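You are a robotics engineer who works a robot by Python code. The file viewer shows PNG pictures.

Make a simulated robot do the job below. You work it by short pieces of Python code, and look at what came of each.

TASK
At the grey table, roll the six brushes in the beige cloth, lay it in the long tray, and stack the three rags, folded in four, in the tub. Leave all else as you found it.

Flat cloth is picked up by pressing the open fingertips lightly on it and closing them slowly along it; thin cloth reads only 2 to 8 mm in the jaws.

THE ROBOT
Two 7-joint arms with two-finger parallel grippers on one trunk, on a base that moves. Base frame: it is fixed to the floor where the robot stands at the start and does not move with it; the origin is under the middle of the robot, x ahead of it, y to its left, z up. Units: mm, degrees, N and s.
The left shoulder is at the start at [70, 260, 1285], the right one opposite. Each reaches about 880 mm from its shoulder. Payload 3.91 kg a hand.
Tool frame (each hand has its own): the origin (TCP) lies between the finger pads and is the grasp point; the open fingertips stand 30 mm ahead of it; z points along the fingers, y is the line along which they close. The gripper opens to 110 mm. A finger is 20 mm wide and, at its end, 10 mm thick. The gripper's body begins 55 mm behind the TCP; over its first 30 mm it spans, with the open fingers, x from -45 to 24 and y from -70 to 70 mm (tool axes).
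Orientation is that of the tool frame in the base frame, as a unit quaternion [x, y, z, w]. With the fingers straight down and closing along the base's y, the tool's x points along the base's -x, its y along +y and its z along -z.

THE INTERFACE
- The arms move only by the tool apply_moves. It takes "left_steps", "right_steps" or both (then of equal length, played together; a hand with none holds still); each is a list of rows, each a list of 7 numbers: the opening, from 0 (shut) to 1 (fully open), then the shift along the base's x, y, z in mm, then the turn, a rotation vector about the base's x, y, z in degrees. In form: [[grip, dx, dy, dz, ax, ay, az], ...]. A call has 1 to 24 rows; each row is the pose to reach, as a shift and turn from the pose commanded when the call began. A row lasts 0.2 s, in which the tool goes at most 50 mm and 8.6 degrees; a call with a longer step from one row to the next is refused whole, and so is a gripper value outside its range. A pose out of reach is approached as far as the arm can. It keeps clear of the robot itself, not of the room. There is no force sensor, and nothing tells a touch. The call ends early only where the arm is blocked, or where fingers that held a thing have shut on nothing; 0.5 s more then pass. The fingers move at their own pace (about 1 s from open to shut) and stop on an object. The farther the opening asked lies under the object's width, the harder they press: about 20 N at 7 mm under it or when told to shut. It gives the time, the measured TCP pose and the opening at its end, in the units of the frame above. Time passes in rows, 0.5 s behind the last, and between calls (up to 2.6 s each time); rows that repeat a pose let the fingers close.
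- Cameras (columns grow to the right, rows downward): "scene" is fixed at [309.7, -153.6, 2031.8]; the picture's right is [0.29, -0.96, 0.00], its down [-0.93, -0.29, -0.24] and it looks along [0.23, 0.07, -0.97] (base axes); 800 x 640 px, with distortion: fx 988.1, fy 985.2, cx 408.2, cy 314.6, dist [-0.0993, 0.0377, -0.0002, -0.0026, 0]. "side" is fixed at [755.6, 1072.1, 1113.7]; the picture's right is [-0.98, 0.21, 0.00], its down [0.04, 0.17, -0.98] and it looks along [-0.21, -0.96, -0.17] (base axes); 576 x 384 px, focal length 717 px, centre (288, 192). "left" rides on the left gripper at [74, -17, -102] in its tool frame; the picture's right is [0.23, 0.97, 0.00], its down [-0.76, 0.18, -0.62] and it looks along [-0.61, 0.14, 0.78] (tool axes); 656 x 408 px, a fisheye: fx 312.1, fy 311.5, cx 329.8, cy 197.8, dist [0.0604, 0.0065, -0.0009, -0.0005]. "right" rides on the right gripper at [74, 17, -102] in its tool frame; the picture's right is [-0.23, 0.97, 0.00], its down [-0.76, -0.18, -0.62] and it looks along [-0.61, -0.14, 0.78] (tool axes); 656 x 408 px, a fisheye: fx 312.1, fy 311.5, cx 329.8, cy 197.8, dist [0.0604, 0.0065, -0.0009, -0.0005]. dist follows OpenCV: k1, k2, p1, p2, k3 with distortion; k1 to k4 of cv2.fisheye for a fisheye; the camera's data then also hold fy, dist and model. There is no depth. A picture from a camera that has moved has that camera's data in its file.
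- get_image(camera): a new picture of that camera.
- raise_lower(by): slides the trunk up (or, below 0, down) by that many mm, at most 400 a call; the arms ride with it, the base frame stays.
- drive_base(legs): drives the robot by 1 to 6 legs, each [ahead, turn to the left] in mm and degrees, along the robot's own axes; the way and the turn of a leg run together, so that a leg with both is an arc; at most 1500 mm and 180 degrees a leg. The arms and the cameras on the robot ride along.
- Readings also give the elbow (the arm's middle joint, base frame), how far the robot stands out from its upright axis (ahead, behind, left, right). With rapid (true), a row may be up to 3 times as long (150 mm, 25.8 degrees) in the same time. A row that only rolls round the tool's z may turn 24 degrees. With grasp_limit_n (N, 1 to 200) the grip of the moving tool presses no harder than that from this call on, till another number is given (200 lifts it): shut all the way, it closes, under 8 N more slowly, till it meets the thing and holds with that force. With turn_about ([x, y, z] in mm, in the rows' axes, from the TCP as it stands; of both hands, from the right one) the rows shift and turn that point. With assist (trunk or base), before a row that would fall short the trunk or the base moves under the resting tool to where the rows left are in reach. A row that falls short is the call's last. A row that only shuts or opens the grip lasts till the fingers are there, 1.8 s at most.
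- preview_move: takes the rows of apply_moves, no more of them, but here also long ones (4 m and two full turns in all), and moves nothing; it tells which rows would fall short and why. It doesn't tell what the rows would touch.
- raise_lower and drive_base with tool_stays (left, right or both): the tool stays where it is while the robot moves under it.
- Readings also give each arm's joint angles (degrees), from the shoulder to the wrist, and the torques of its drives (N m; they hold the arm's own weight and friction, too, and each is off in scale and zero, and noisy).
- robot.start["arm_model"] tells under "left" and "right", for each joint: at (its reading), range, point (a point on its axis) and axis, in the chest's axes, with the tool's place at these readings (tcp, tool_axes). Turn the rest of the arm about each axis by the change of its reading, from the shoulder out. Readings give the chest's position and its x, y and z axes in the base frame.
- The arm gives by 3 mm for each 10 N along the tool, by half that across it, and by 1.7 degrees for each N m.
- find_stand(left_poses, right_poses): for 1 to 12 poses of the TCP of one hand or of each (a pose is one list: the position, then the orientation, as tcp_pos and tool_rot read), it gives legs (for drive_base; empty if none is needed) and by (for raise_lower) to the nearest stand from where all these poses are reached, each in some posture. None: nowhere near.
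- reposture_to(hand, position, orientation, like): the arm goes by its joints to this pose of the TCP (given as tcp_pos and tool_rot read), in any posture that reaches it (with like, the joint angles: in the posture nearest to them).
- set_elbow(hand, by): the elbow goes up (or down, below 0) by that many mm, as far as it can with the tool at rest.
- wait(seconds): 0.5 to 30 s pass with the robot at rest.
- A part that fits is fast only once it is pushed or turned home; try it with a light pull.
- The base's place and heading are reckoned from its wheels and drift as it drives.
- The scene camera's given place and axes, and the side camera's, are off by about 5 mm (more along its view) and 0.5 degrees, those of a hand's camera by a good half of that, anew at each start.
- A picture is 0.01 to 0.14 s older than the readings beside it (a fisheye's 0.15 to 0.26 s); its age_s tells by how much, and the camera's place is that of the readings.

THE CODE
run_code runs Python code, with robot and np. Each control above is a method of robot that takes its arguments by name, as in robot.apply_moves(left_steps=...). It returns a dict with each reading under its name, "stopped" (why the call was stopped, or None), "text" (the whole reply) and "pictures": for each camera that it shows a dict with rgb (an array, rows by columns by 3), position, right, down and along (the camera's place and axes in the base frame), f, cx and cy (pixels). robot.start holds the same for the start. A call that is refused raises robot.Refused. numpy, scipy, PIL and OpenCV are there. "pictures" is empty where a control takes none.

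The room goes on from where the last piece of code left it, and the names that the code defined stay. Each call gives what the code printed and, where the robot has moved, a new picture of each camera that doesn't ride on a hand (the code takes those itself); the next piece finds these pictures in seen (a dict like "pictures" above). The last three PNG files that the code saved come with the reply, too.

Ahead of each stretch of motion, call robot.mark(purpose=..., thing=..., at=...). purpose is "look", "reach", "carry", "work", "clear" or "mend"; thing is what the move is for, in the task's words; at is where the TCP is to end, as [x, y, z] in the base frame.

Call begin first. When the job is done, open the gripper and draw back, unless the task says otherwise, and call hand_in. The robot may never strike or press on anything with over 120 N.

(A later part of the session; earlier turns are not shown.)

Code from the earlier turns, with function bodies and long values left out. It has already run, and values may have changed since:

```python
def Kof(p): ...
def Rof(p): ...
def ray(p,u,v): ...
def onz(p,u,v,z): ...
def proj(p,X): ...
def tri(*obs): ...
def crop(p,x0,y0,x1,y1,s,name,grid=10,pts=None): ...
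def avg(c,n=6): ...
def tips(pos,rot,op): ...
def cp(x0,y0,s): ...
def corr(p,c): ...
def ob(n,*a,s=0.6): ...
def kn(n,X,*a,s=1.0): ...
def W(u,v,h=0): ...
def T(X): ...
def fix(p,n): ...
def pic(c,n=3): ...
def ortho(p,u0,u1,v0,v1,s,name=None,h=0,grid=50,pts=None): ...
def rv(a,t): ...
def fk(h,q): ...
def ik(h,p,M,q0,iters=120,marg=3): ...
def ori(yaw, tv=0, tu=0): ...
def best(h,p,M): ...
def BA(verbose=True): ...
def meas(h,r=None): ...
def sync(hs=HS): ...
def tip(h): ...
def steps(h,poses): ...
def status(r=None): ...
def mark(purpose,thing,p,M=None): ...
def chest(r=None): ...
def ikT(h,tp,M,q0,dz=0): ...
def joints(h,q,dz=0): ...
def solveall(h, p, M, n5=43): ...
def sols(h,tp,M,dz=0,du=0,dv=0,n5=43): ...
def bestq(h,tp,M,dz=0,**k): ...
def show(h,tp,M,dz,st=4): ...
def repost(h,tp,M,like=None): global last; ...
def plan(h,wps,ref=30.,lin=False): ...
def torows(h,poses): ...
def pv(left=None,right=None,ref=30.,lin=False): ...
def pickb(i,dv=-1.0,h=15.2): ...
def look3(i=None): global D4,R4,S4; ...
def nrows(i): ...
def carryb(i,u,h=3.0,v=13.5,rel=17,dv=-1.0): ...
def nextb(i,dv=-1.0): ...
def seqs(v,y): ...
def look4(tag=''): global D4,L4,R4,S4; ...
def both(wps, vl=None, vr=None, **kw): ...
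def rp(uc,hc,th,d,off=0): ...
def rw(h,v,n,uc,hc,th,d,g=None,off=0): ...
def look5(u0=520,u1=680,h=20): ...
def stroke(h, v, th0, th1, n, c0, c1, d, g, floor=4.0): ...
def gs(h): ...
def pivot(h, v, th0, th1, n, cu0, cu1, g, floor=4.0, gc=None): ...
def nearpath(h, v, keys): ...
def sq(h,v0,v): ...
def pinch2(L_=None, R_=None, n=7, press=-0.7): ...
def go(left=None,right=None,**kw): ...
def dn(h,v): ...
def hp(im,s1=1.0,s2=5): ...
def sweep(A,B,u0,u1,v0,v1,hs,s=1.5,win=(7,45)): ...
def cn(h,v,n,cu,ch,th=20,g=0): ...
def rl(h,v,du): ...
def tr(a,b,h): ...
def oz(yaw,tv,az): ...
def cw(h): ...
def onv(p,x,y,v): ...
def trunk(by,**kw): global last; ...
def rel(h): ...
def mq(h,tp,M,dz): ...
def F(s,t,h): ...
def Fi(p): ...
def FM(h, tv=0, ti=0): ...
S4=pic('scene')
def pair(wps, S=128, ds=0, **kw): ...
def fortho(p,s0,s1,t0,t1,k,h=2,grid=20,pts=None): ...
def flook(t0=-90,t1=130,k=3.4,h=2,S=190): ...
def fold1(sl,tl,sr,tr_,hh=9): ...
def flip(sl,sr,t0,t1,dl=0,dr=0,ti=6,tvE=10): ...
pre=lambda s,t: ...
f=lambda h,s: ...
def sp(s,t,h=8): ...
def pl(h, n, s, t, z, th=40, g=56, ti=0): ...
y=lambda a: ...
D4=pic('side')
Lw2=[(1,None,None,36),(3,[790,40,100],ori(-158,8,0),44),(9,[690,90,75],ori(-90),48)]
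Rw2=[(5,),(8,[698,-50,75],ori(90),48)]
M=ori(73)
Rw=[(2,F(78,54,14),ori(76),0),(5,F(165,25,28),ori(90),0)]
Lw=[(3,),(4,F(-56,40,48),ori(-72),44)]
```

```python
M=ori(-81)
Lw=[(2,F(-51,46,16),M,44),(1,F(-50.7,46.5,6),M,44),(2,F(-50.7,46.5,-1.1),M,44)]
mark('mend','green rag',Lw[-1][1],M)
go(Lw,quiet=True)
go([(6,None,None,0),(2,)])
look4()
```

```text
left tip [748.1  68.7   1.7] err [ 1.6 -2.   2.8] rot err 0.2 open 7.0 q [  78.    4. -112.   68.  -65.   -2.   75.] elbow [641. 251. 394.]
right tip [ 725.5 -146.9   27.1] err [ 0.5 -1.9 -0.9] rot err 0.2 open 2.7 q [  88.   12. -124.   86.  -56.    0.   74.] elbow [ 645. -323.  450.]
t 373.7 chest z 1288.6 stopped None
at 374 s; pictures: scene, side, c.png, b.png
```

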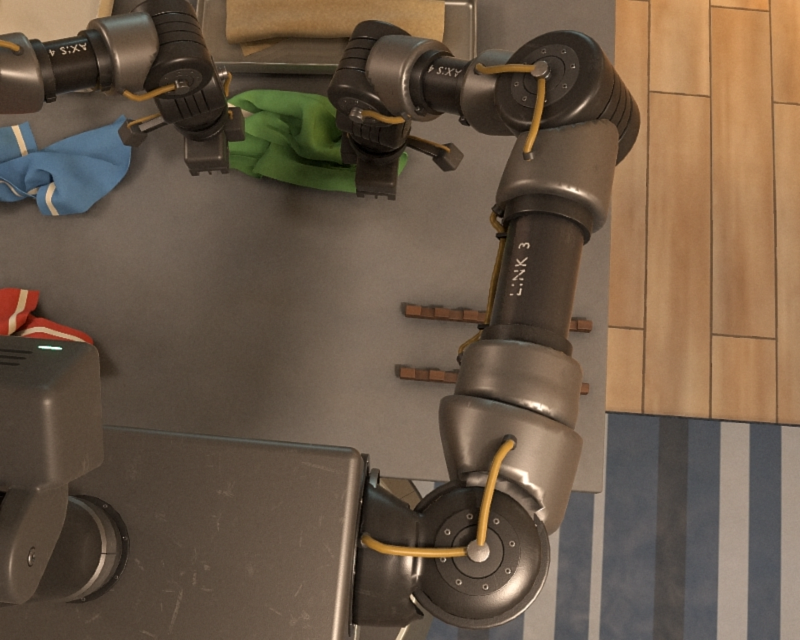

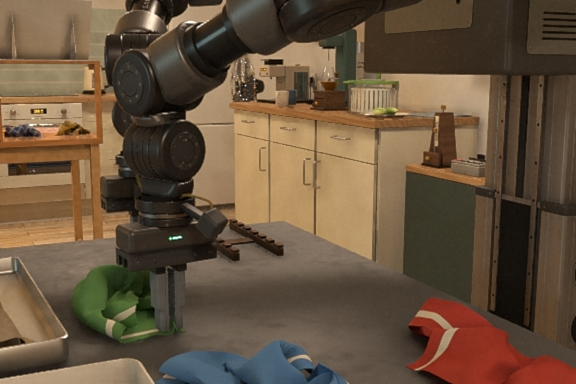

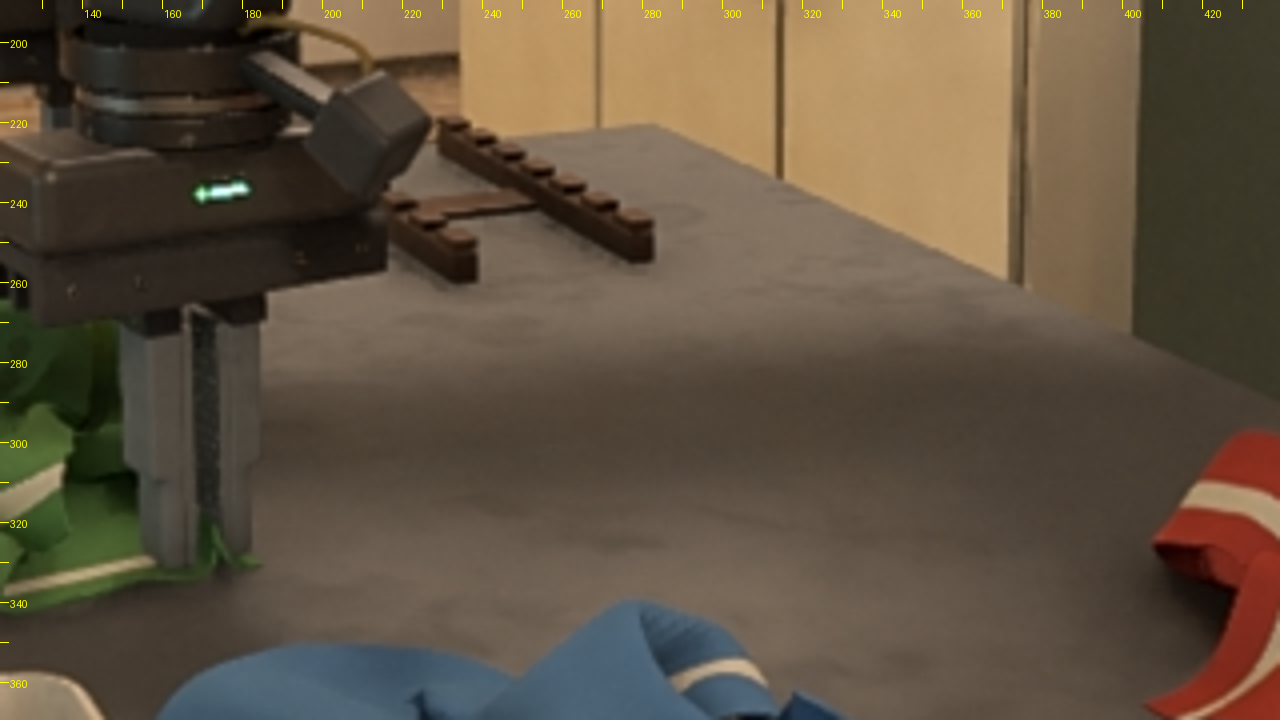

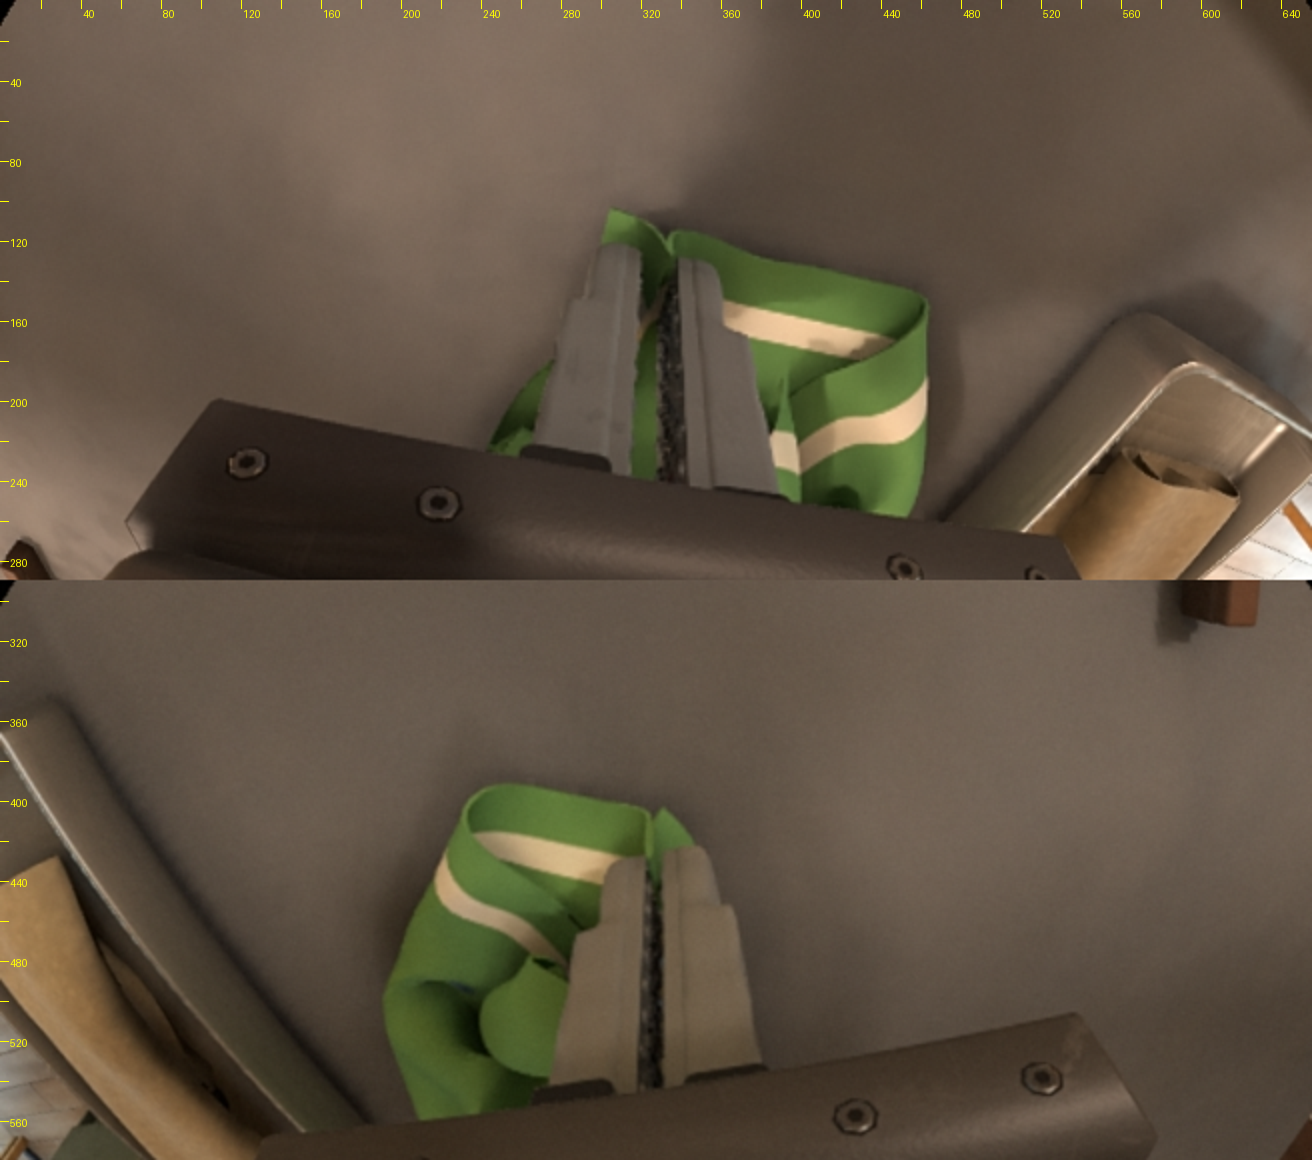

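```python
go([(2,F(-50.7,46.5,3),M,0),(1,)])
L4=pic('left');crop(L4,260,80,420,250,6,'a.png')
```

```text
left tip [747.6  70.2   3.4] err [ 1.1 -0.5  0.4] rot err 0.2 open 2.7 q [  79.    4. -113.   68.  -64.   -2.   76.] elbow [641. 252. 398.]
right tip [ 726.  -146.8   26.9] err [ 1.  -1.8 -1.1] rot err 0.2 open 2.7 q [  88.   12. -124.   86.  -56.    0.   74.] elbow [ 645. -323.  450.]
t 375.4 chest z 1289.5 stopped None
at 375 s; pictures: scene, side, a.png
```

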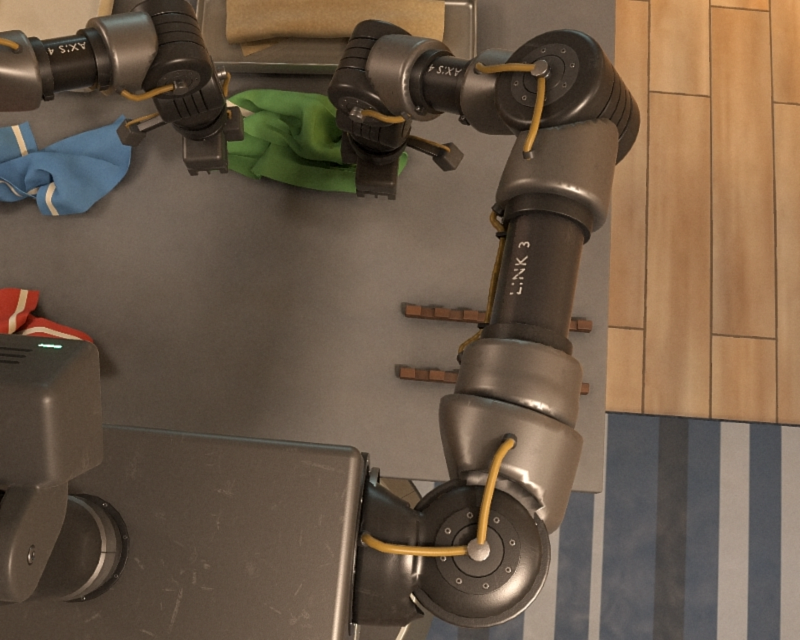

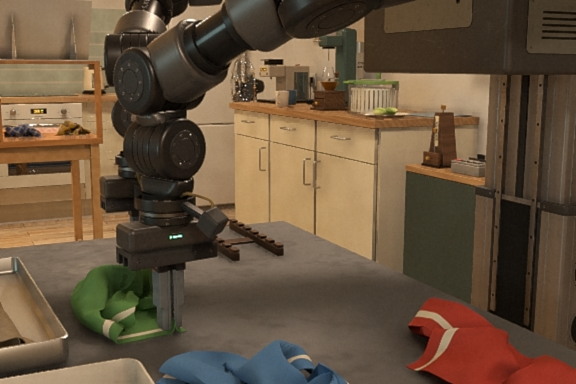

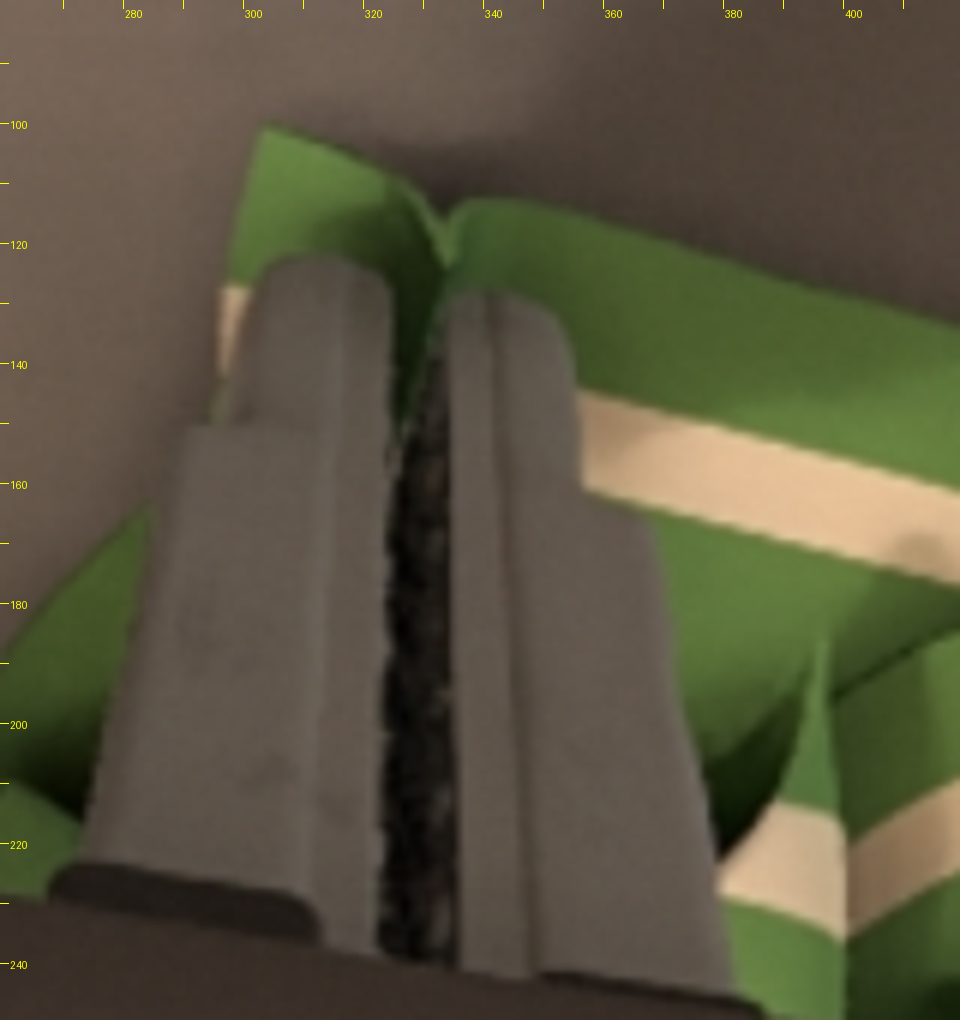

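```python
ML=ori(-90);MR=ori(90)
Lw=[(3,[725,95,70],ori(-85),0),(7,[630,146,272],ML,0)]
Rw=[(3,[718,-142,75],MR,0),(7,[630,-110,272],MR,0)]
if pv(Lw,Rw):
    mark('mend','green rag',Lw[-1][1],ML)
    go(Lw,Rw)
    look4()
    crop(D4,150,60,440,370,3,'c.png')
    crop(S4,60,60,460,320,3,'a.png')
```

```text
left 10 rows; max step 37.7 mm 1.3 deg
right 10 rows; max step 40.9 mm 0.0 deg
every row is in reach
left tip [630.2 145.6 272.6] err [ 0.2 -0.4  0.6] rot err 0.6 open 2.7 q [ 115.   23. -108.  124.  -70.   15.  101.] elbow [601. 376. 627.]
right tip [ 629.9 -110.6  271.6] err [-0.1 -0.6 -0.4] rot err 0.2 open 2.7 q [ 114.   16. -106.  120.  -70.   16.  104.] elbow [ 614. -339.  629.]
t 378.5 chest z 1289.5 stopped None
at 379 s; pictures: scene, side, b.png, c.png, a.png
```

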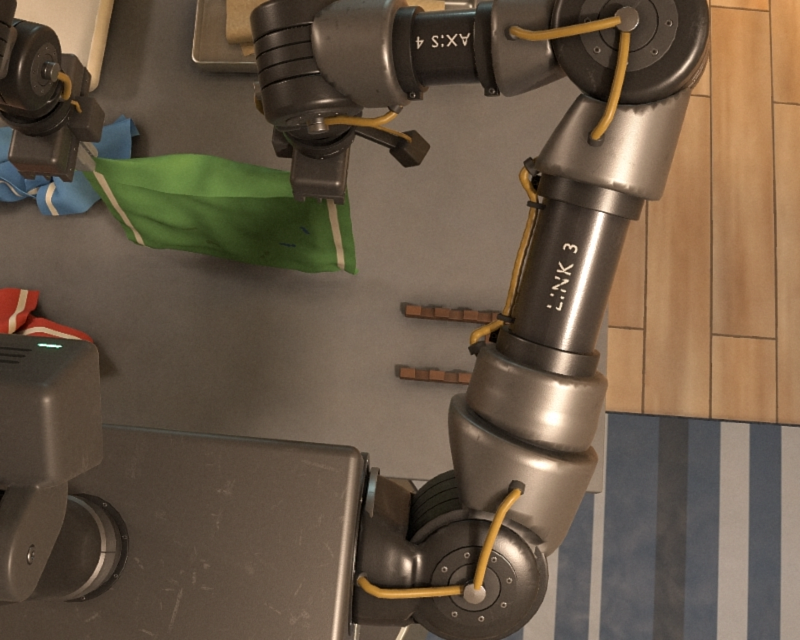

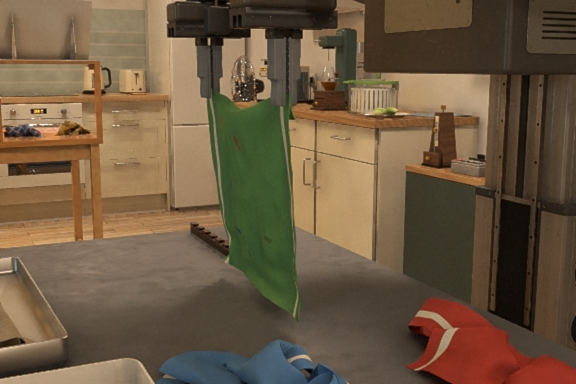

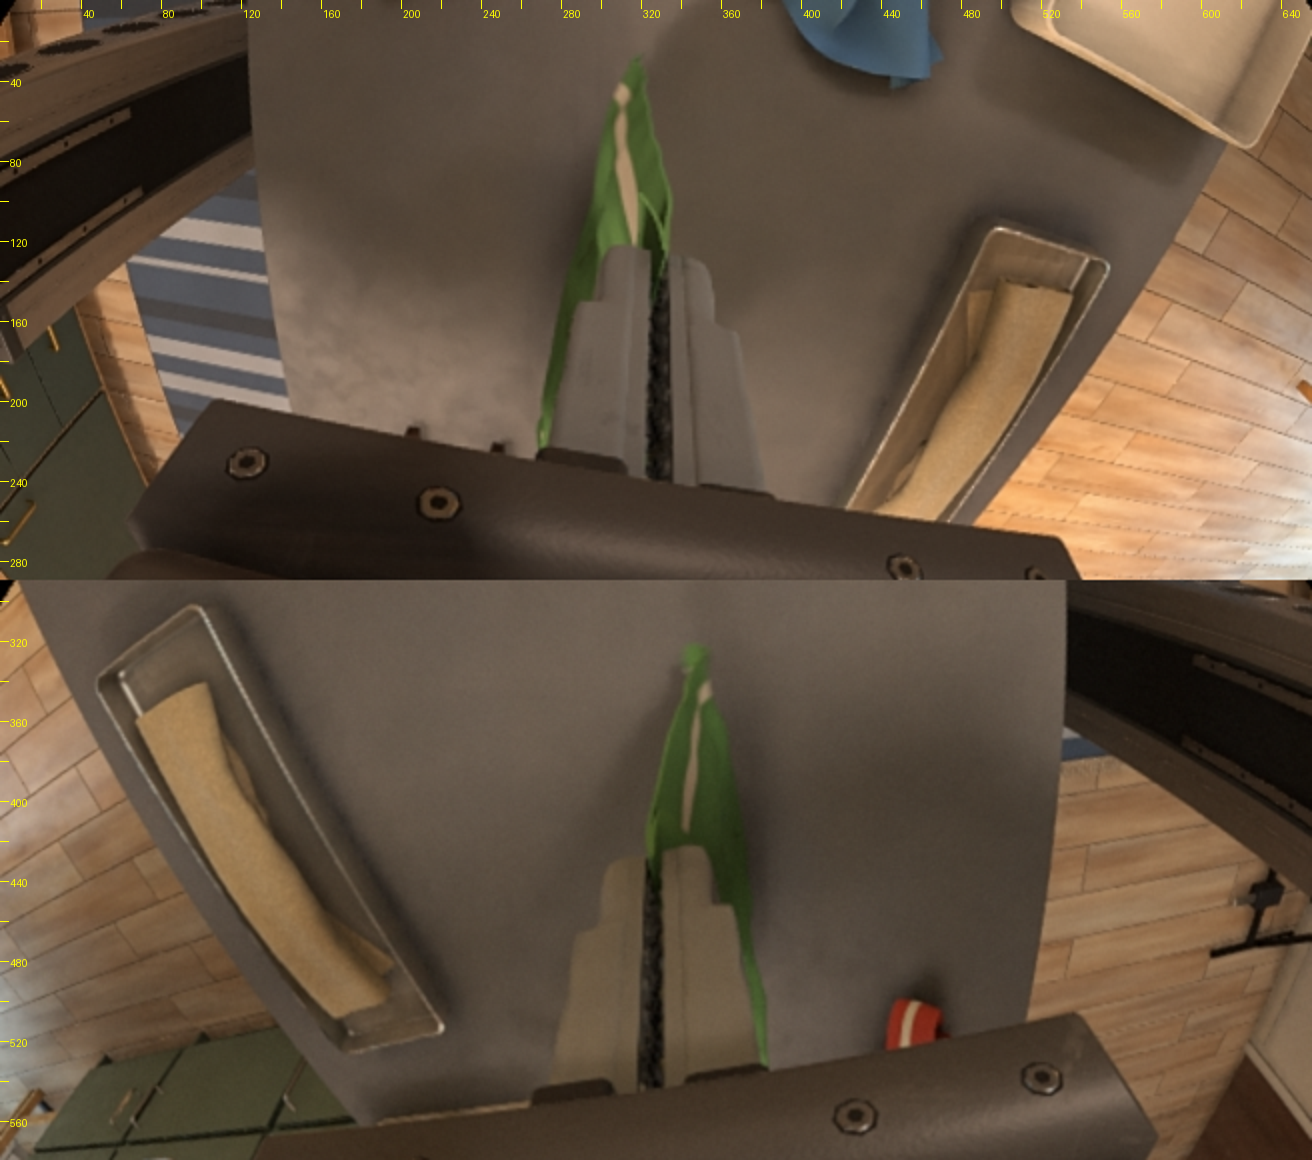

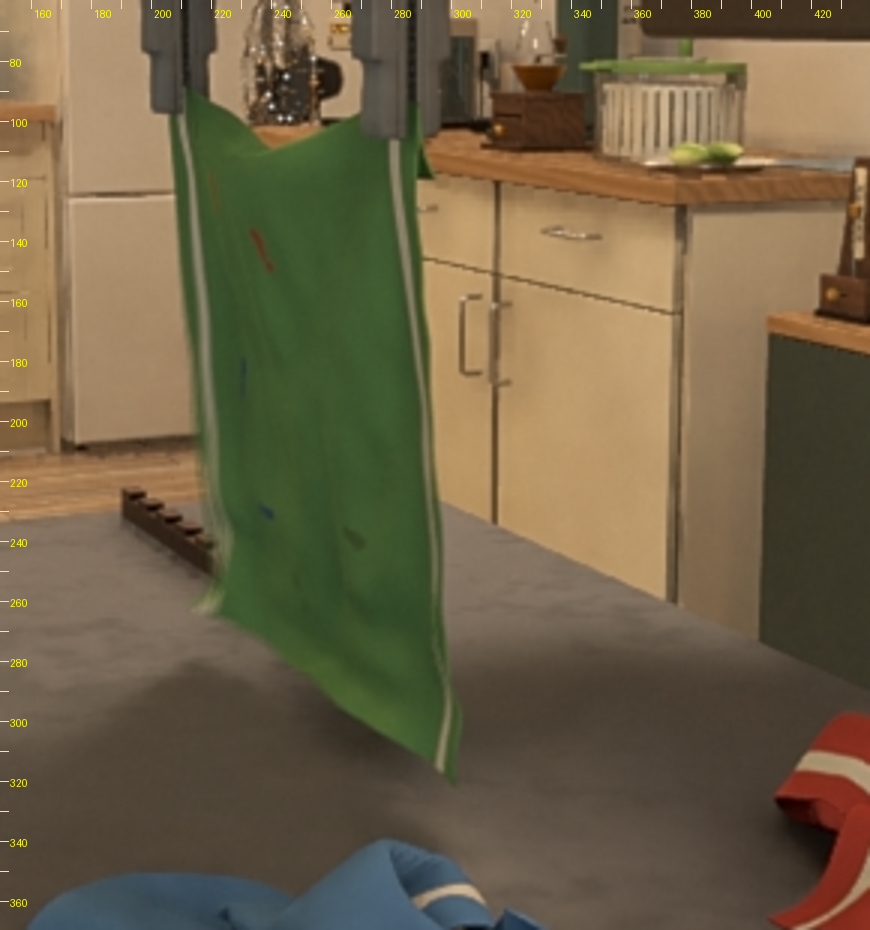

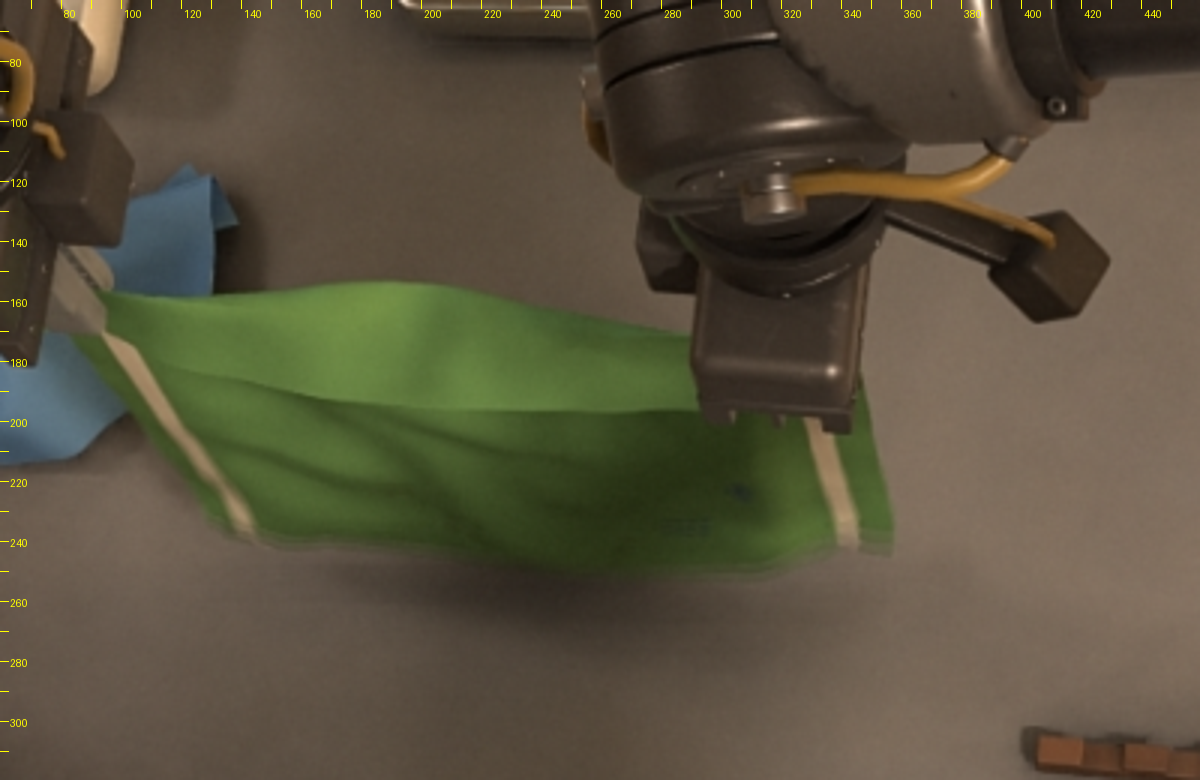

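```python
look4()
crop(D4,180,200,330,350,7,'c.png')
crop(S4,110,200,380,300,5,'a.png')
```

```text
at 382 s; pictures: b.png, c.png, a.png
```

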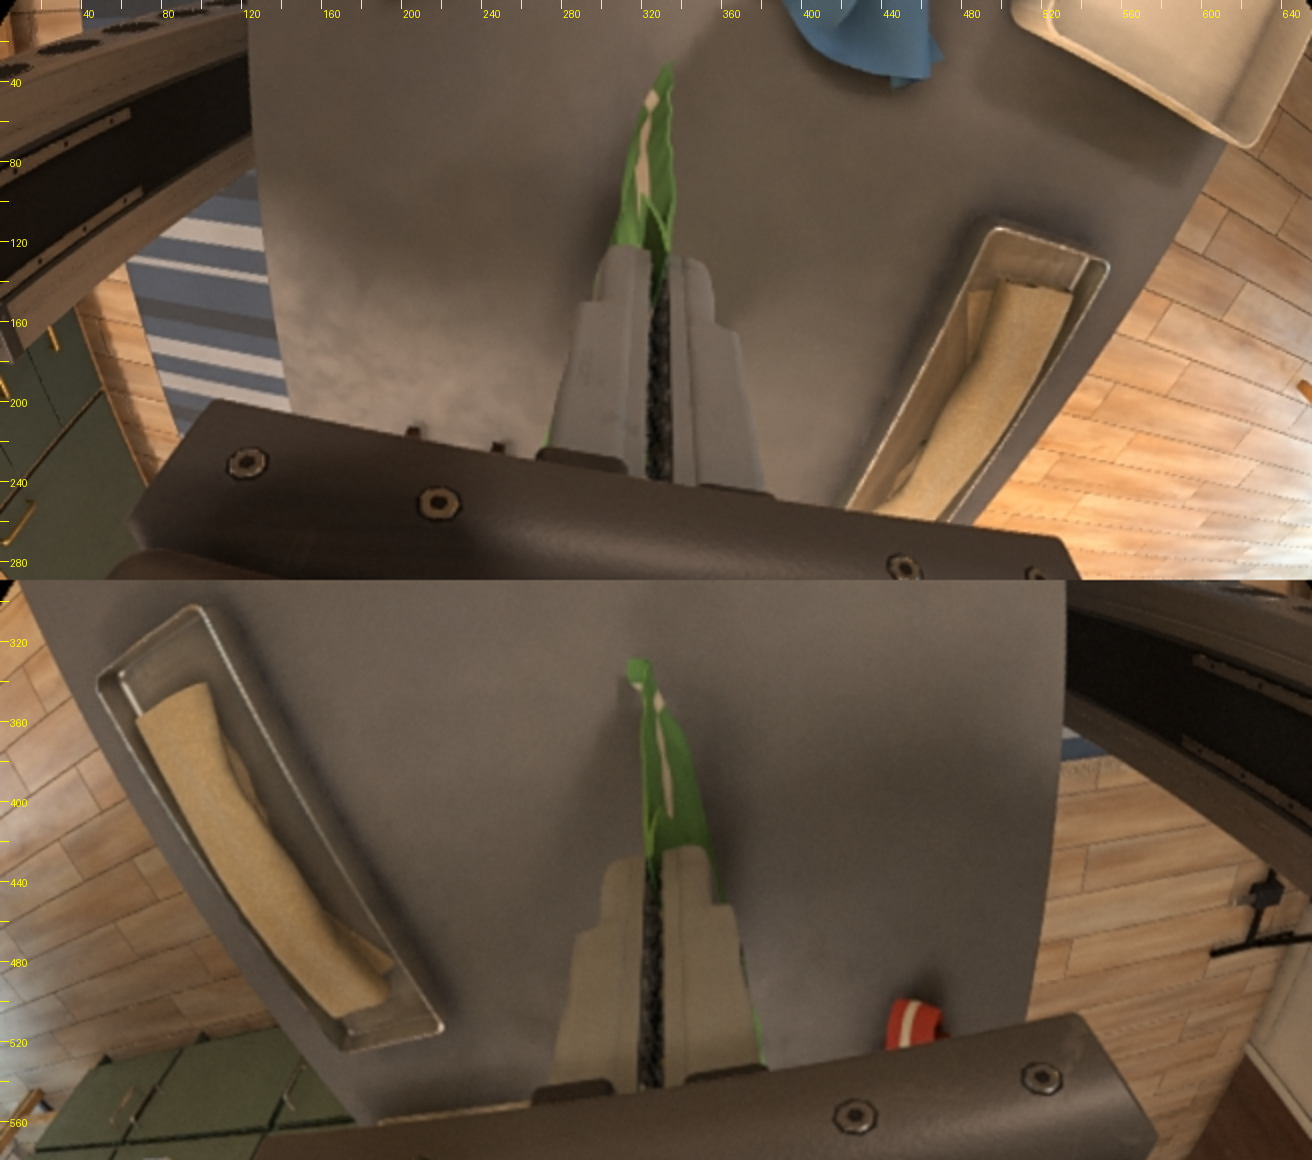

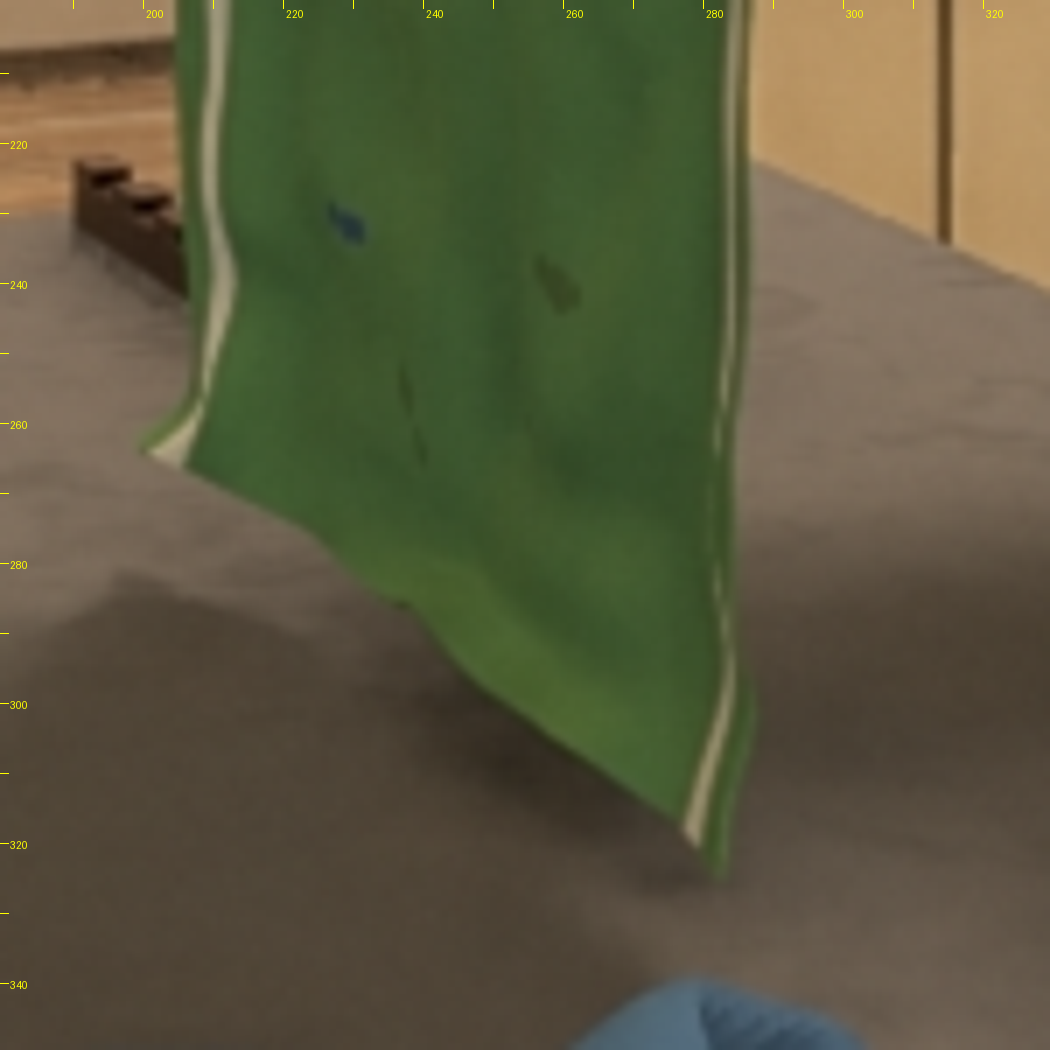

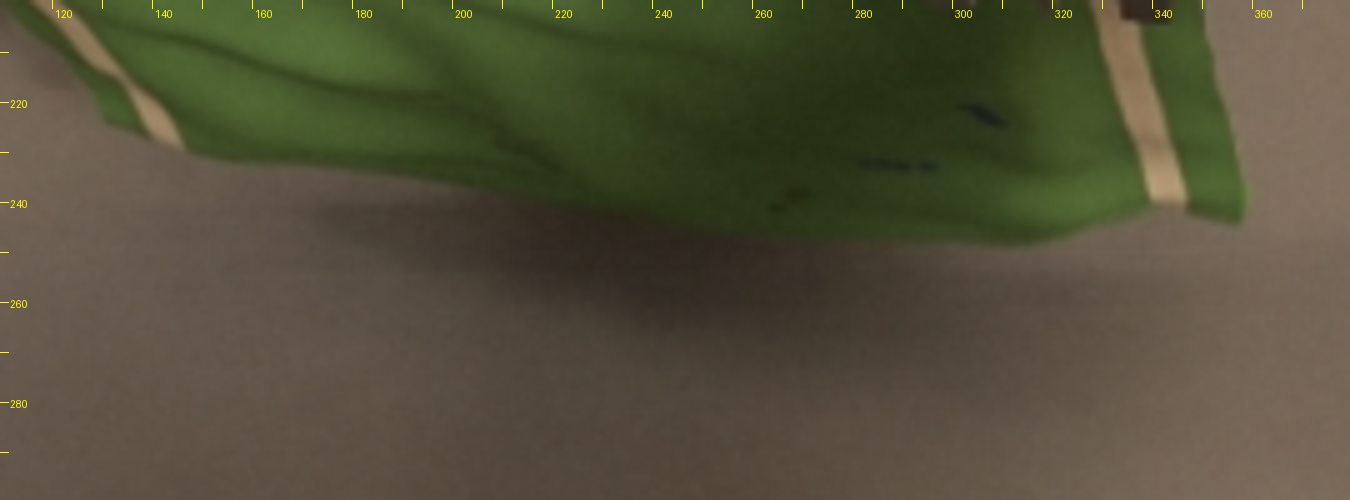

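```python
pts=[(2,636,252),(2,660,243),(2,692,224),(3,740,182),(4,802,116)]
Lw=[(n,[u,148,h],ML,0) for n,u,h in pts]
Rw=[(n,[u,-111,h],MR,0) for n,u,h in pts]
if pv(Lw,Rw):
    mark('work','green rag',Lw[-1][1],ML)
    go(Lw,Rw)
    look4(); flook(-110,150,3.0)
```

```text
left 13 rows; max step 23.3 mm 0.0 deg
right 13 rows; max step 23.3 mm 0.0 deg
every row is in reach
left tip [802.9 147.6 116.4] err [ 0.9 -0.4  0.4] rot err 0.6 open 2.7 q [  96.   11. -121.   74.  -62.   14.   64.] elbow [648. 303. 504.]
right tip [ 802.8 -111.9  115.8] err [ 0.8 -0.9 -0.2] rot err 0.2 open 2.7 q [  96.    4. -124.   70.  -60.   17.   68.] elbow [ 650. -267.  506.]
t 386.4 chest z 1288.4 stopped None
at 386 s; pictures: scene, side, c.png, b.png, a.png
```

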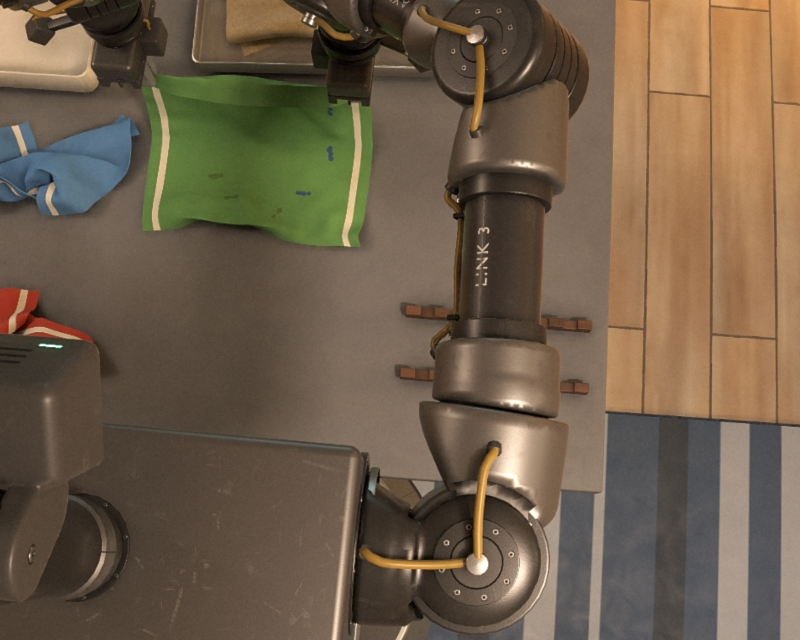

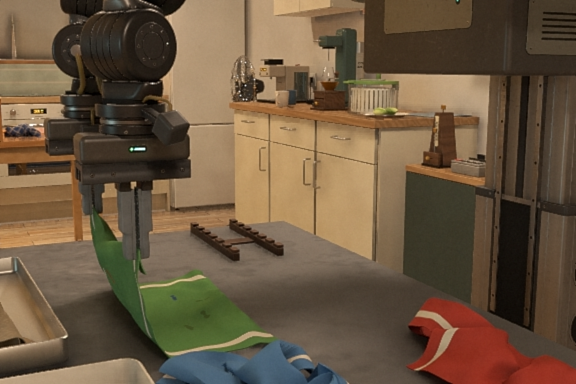

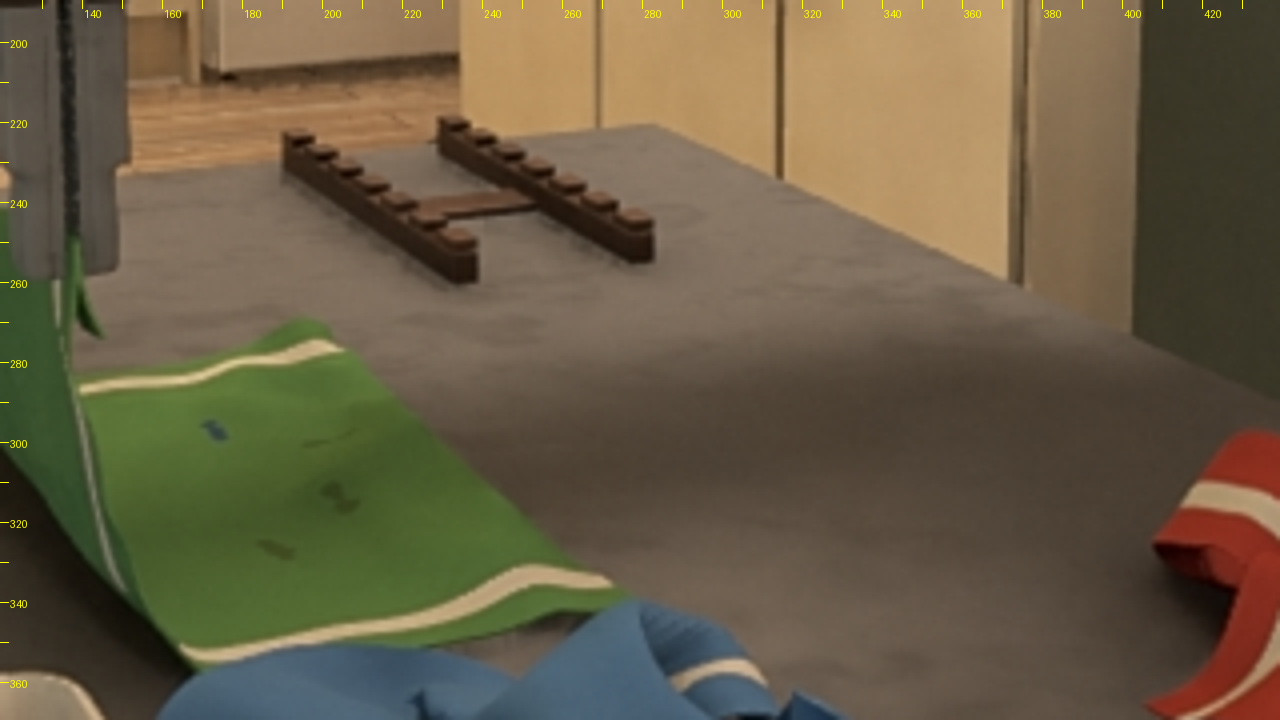

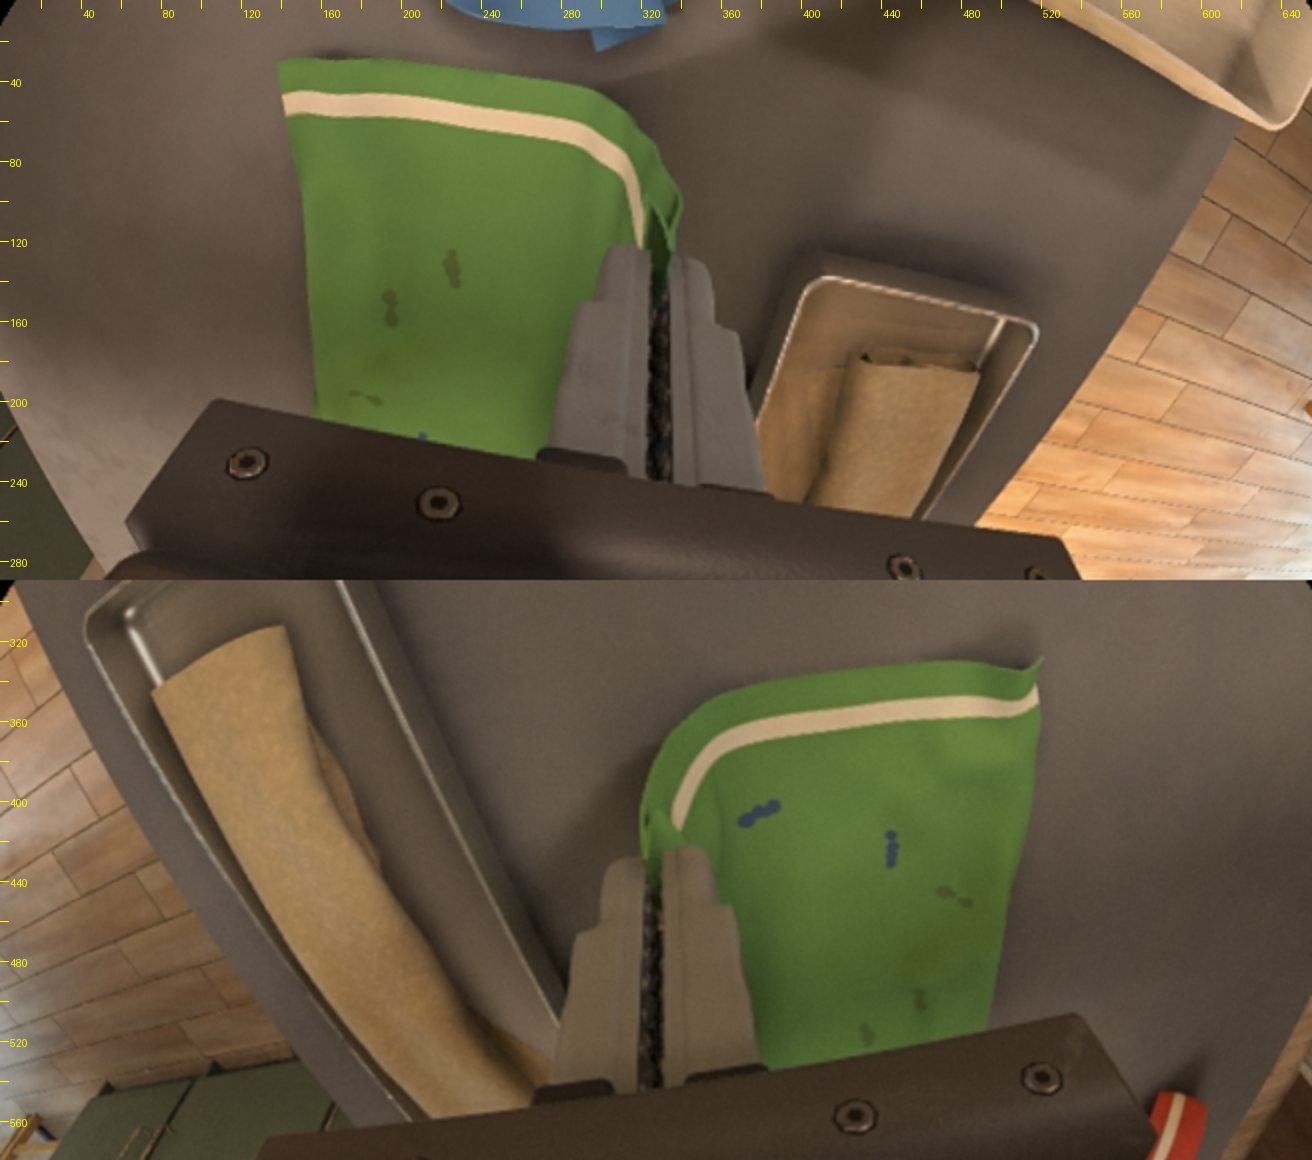

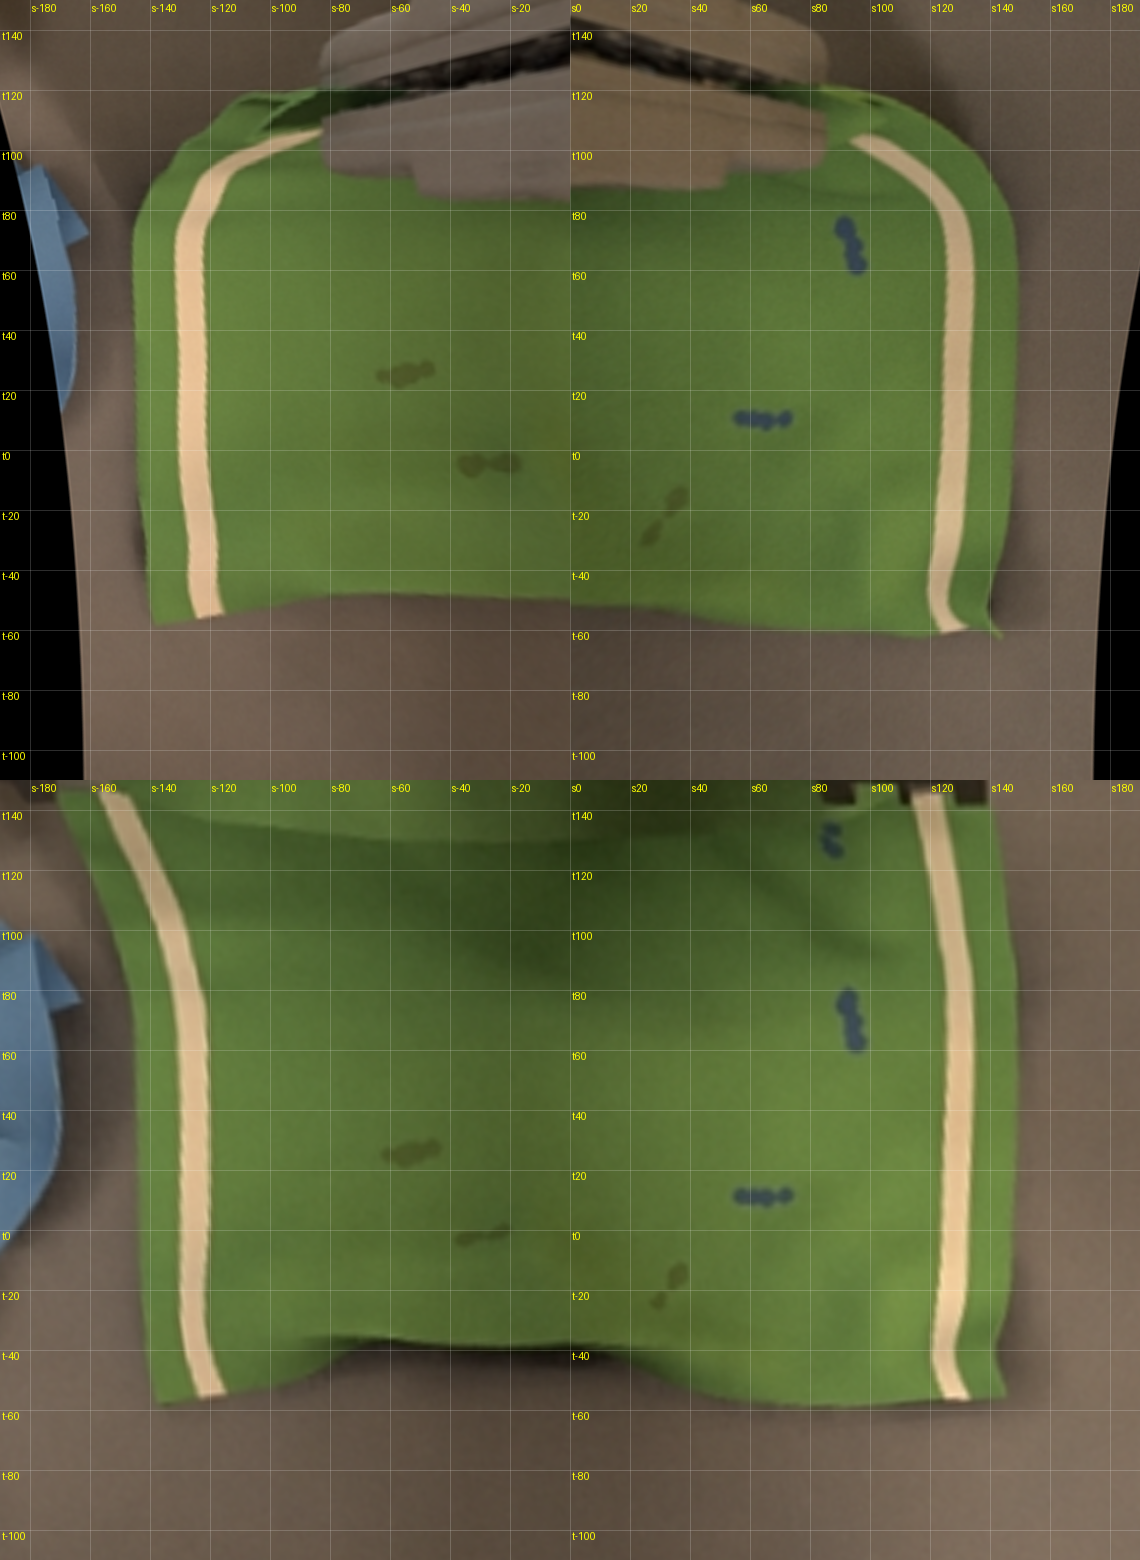

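```python
pts=[(2,764,106,-3),(2,720,80,-7),(2,686,52,-12),(2,671,30,-15),(2,672,10,-15)]
Lw=[(n,[u,148,h],ori(-90,tv),0) for n,u,h,tv in pts]
Rw=[(n,[u-2,-111,h],ori(90,tv),0) for n,u,h,tv in pts]
if pv(Lw,Rw):
    mark('work','green rag',Lw[-1][1],Lw[-1][2])
    go(Lw,Rw)
    look4(); flook(-110,130,3.0)
```

```text
left 10 rows; max step 25.3 mm 2.5 deg
right 10 rows; max step 25.2 mm 2.5 deg
every row is in reach
left tip [673.4 147.6  10. ] err [ 1.4 -0.4 -0. ] rot err 0.5 open 2.7 q [  84.   12. -123.   81.  -60.   14.   70.] elbow [643. 310. 427.]
right tip [ 670.4 -112.     8.9] err [ 0.4 -1.  -1.1] rot err 0.1 open 2.7 q [  84.    6. -124.   78.  -59.   15.   74.] elbow [ 647. -280.  426.]
t 388.9 chest z 1289.6 stopped None
at 389 s; pictures: scene, side, c.png, b.png, a.png
```

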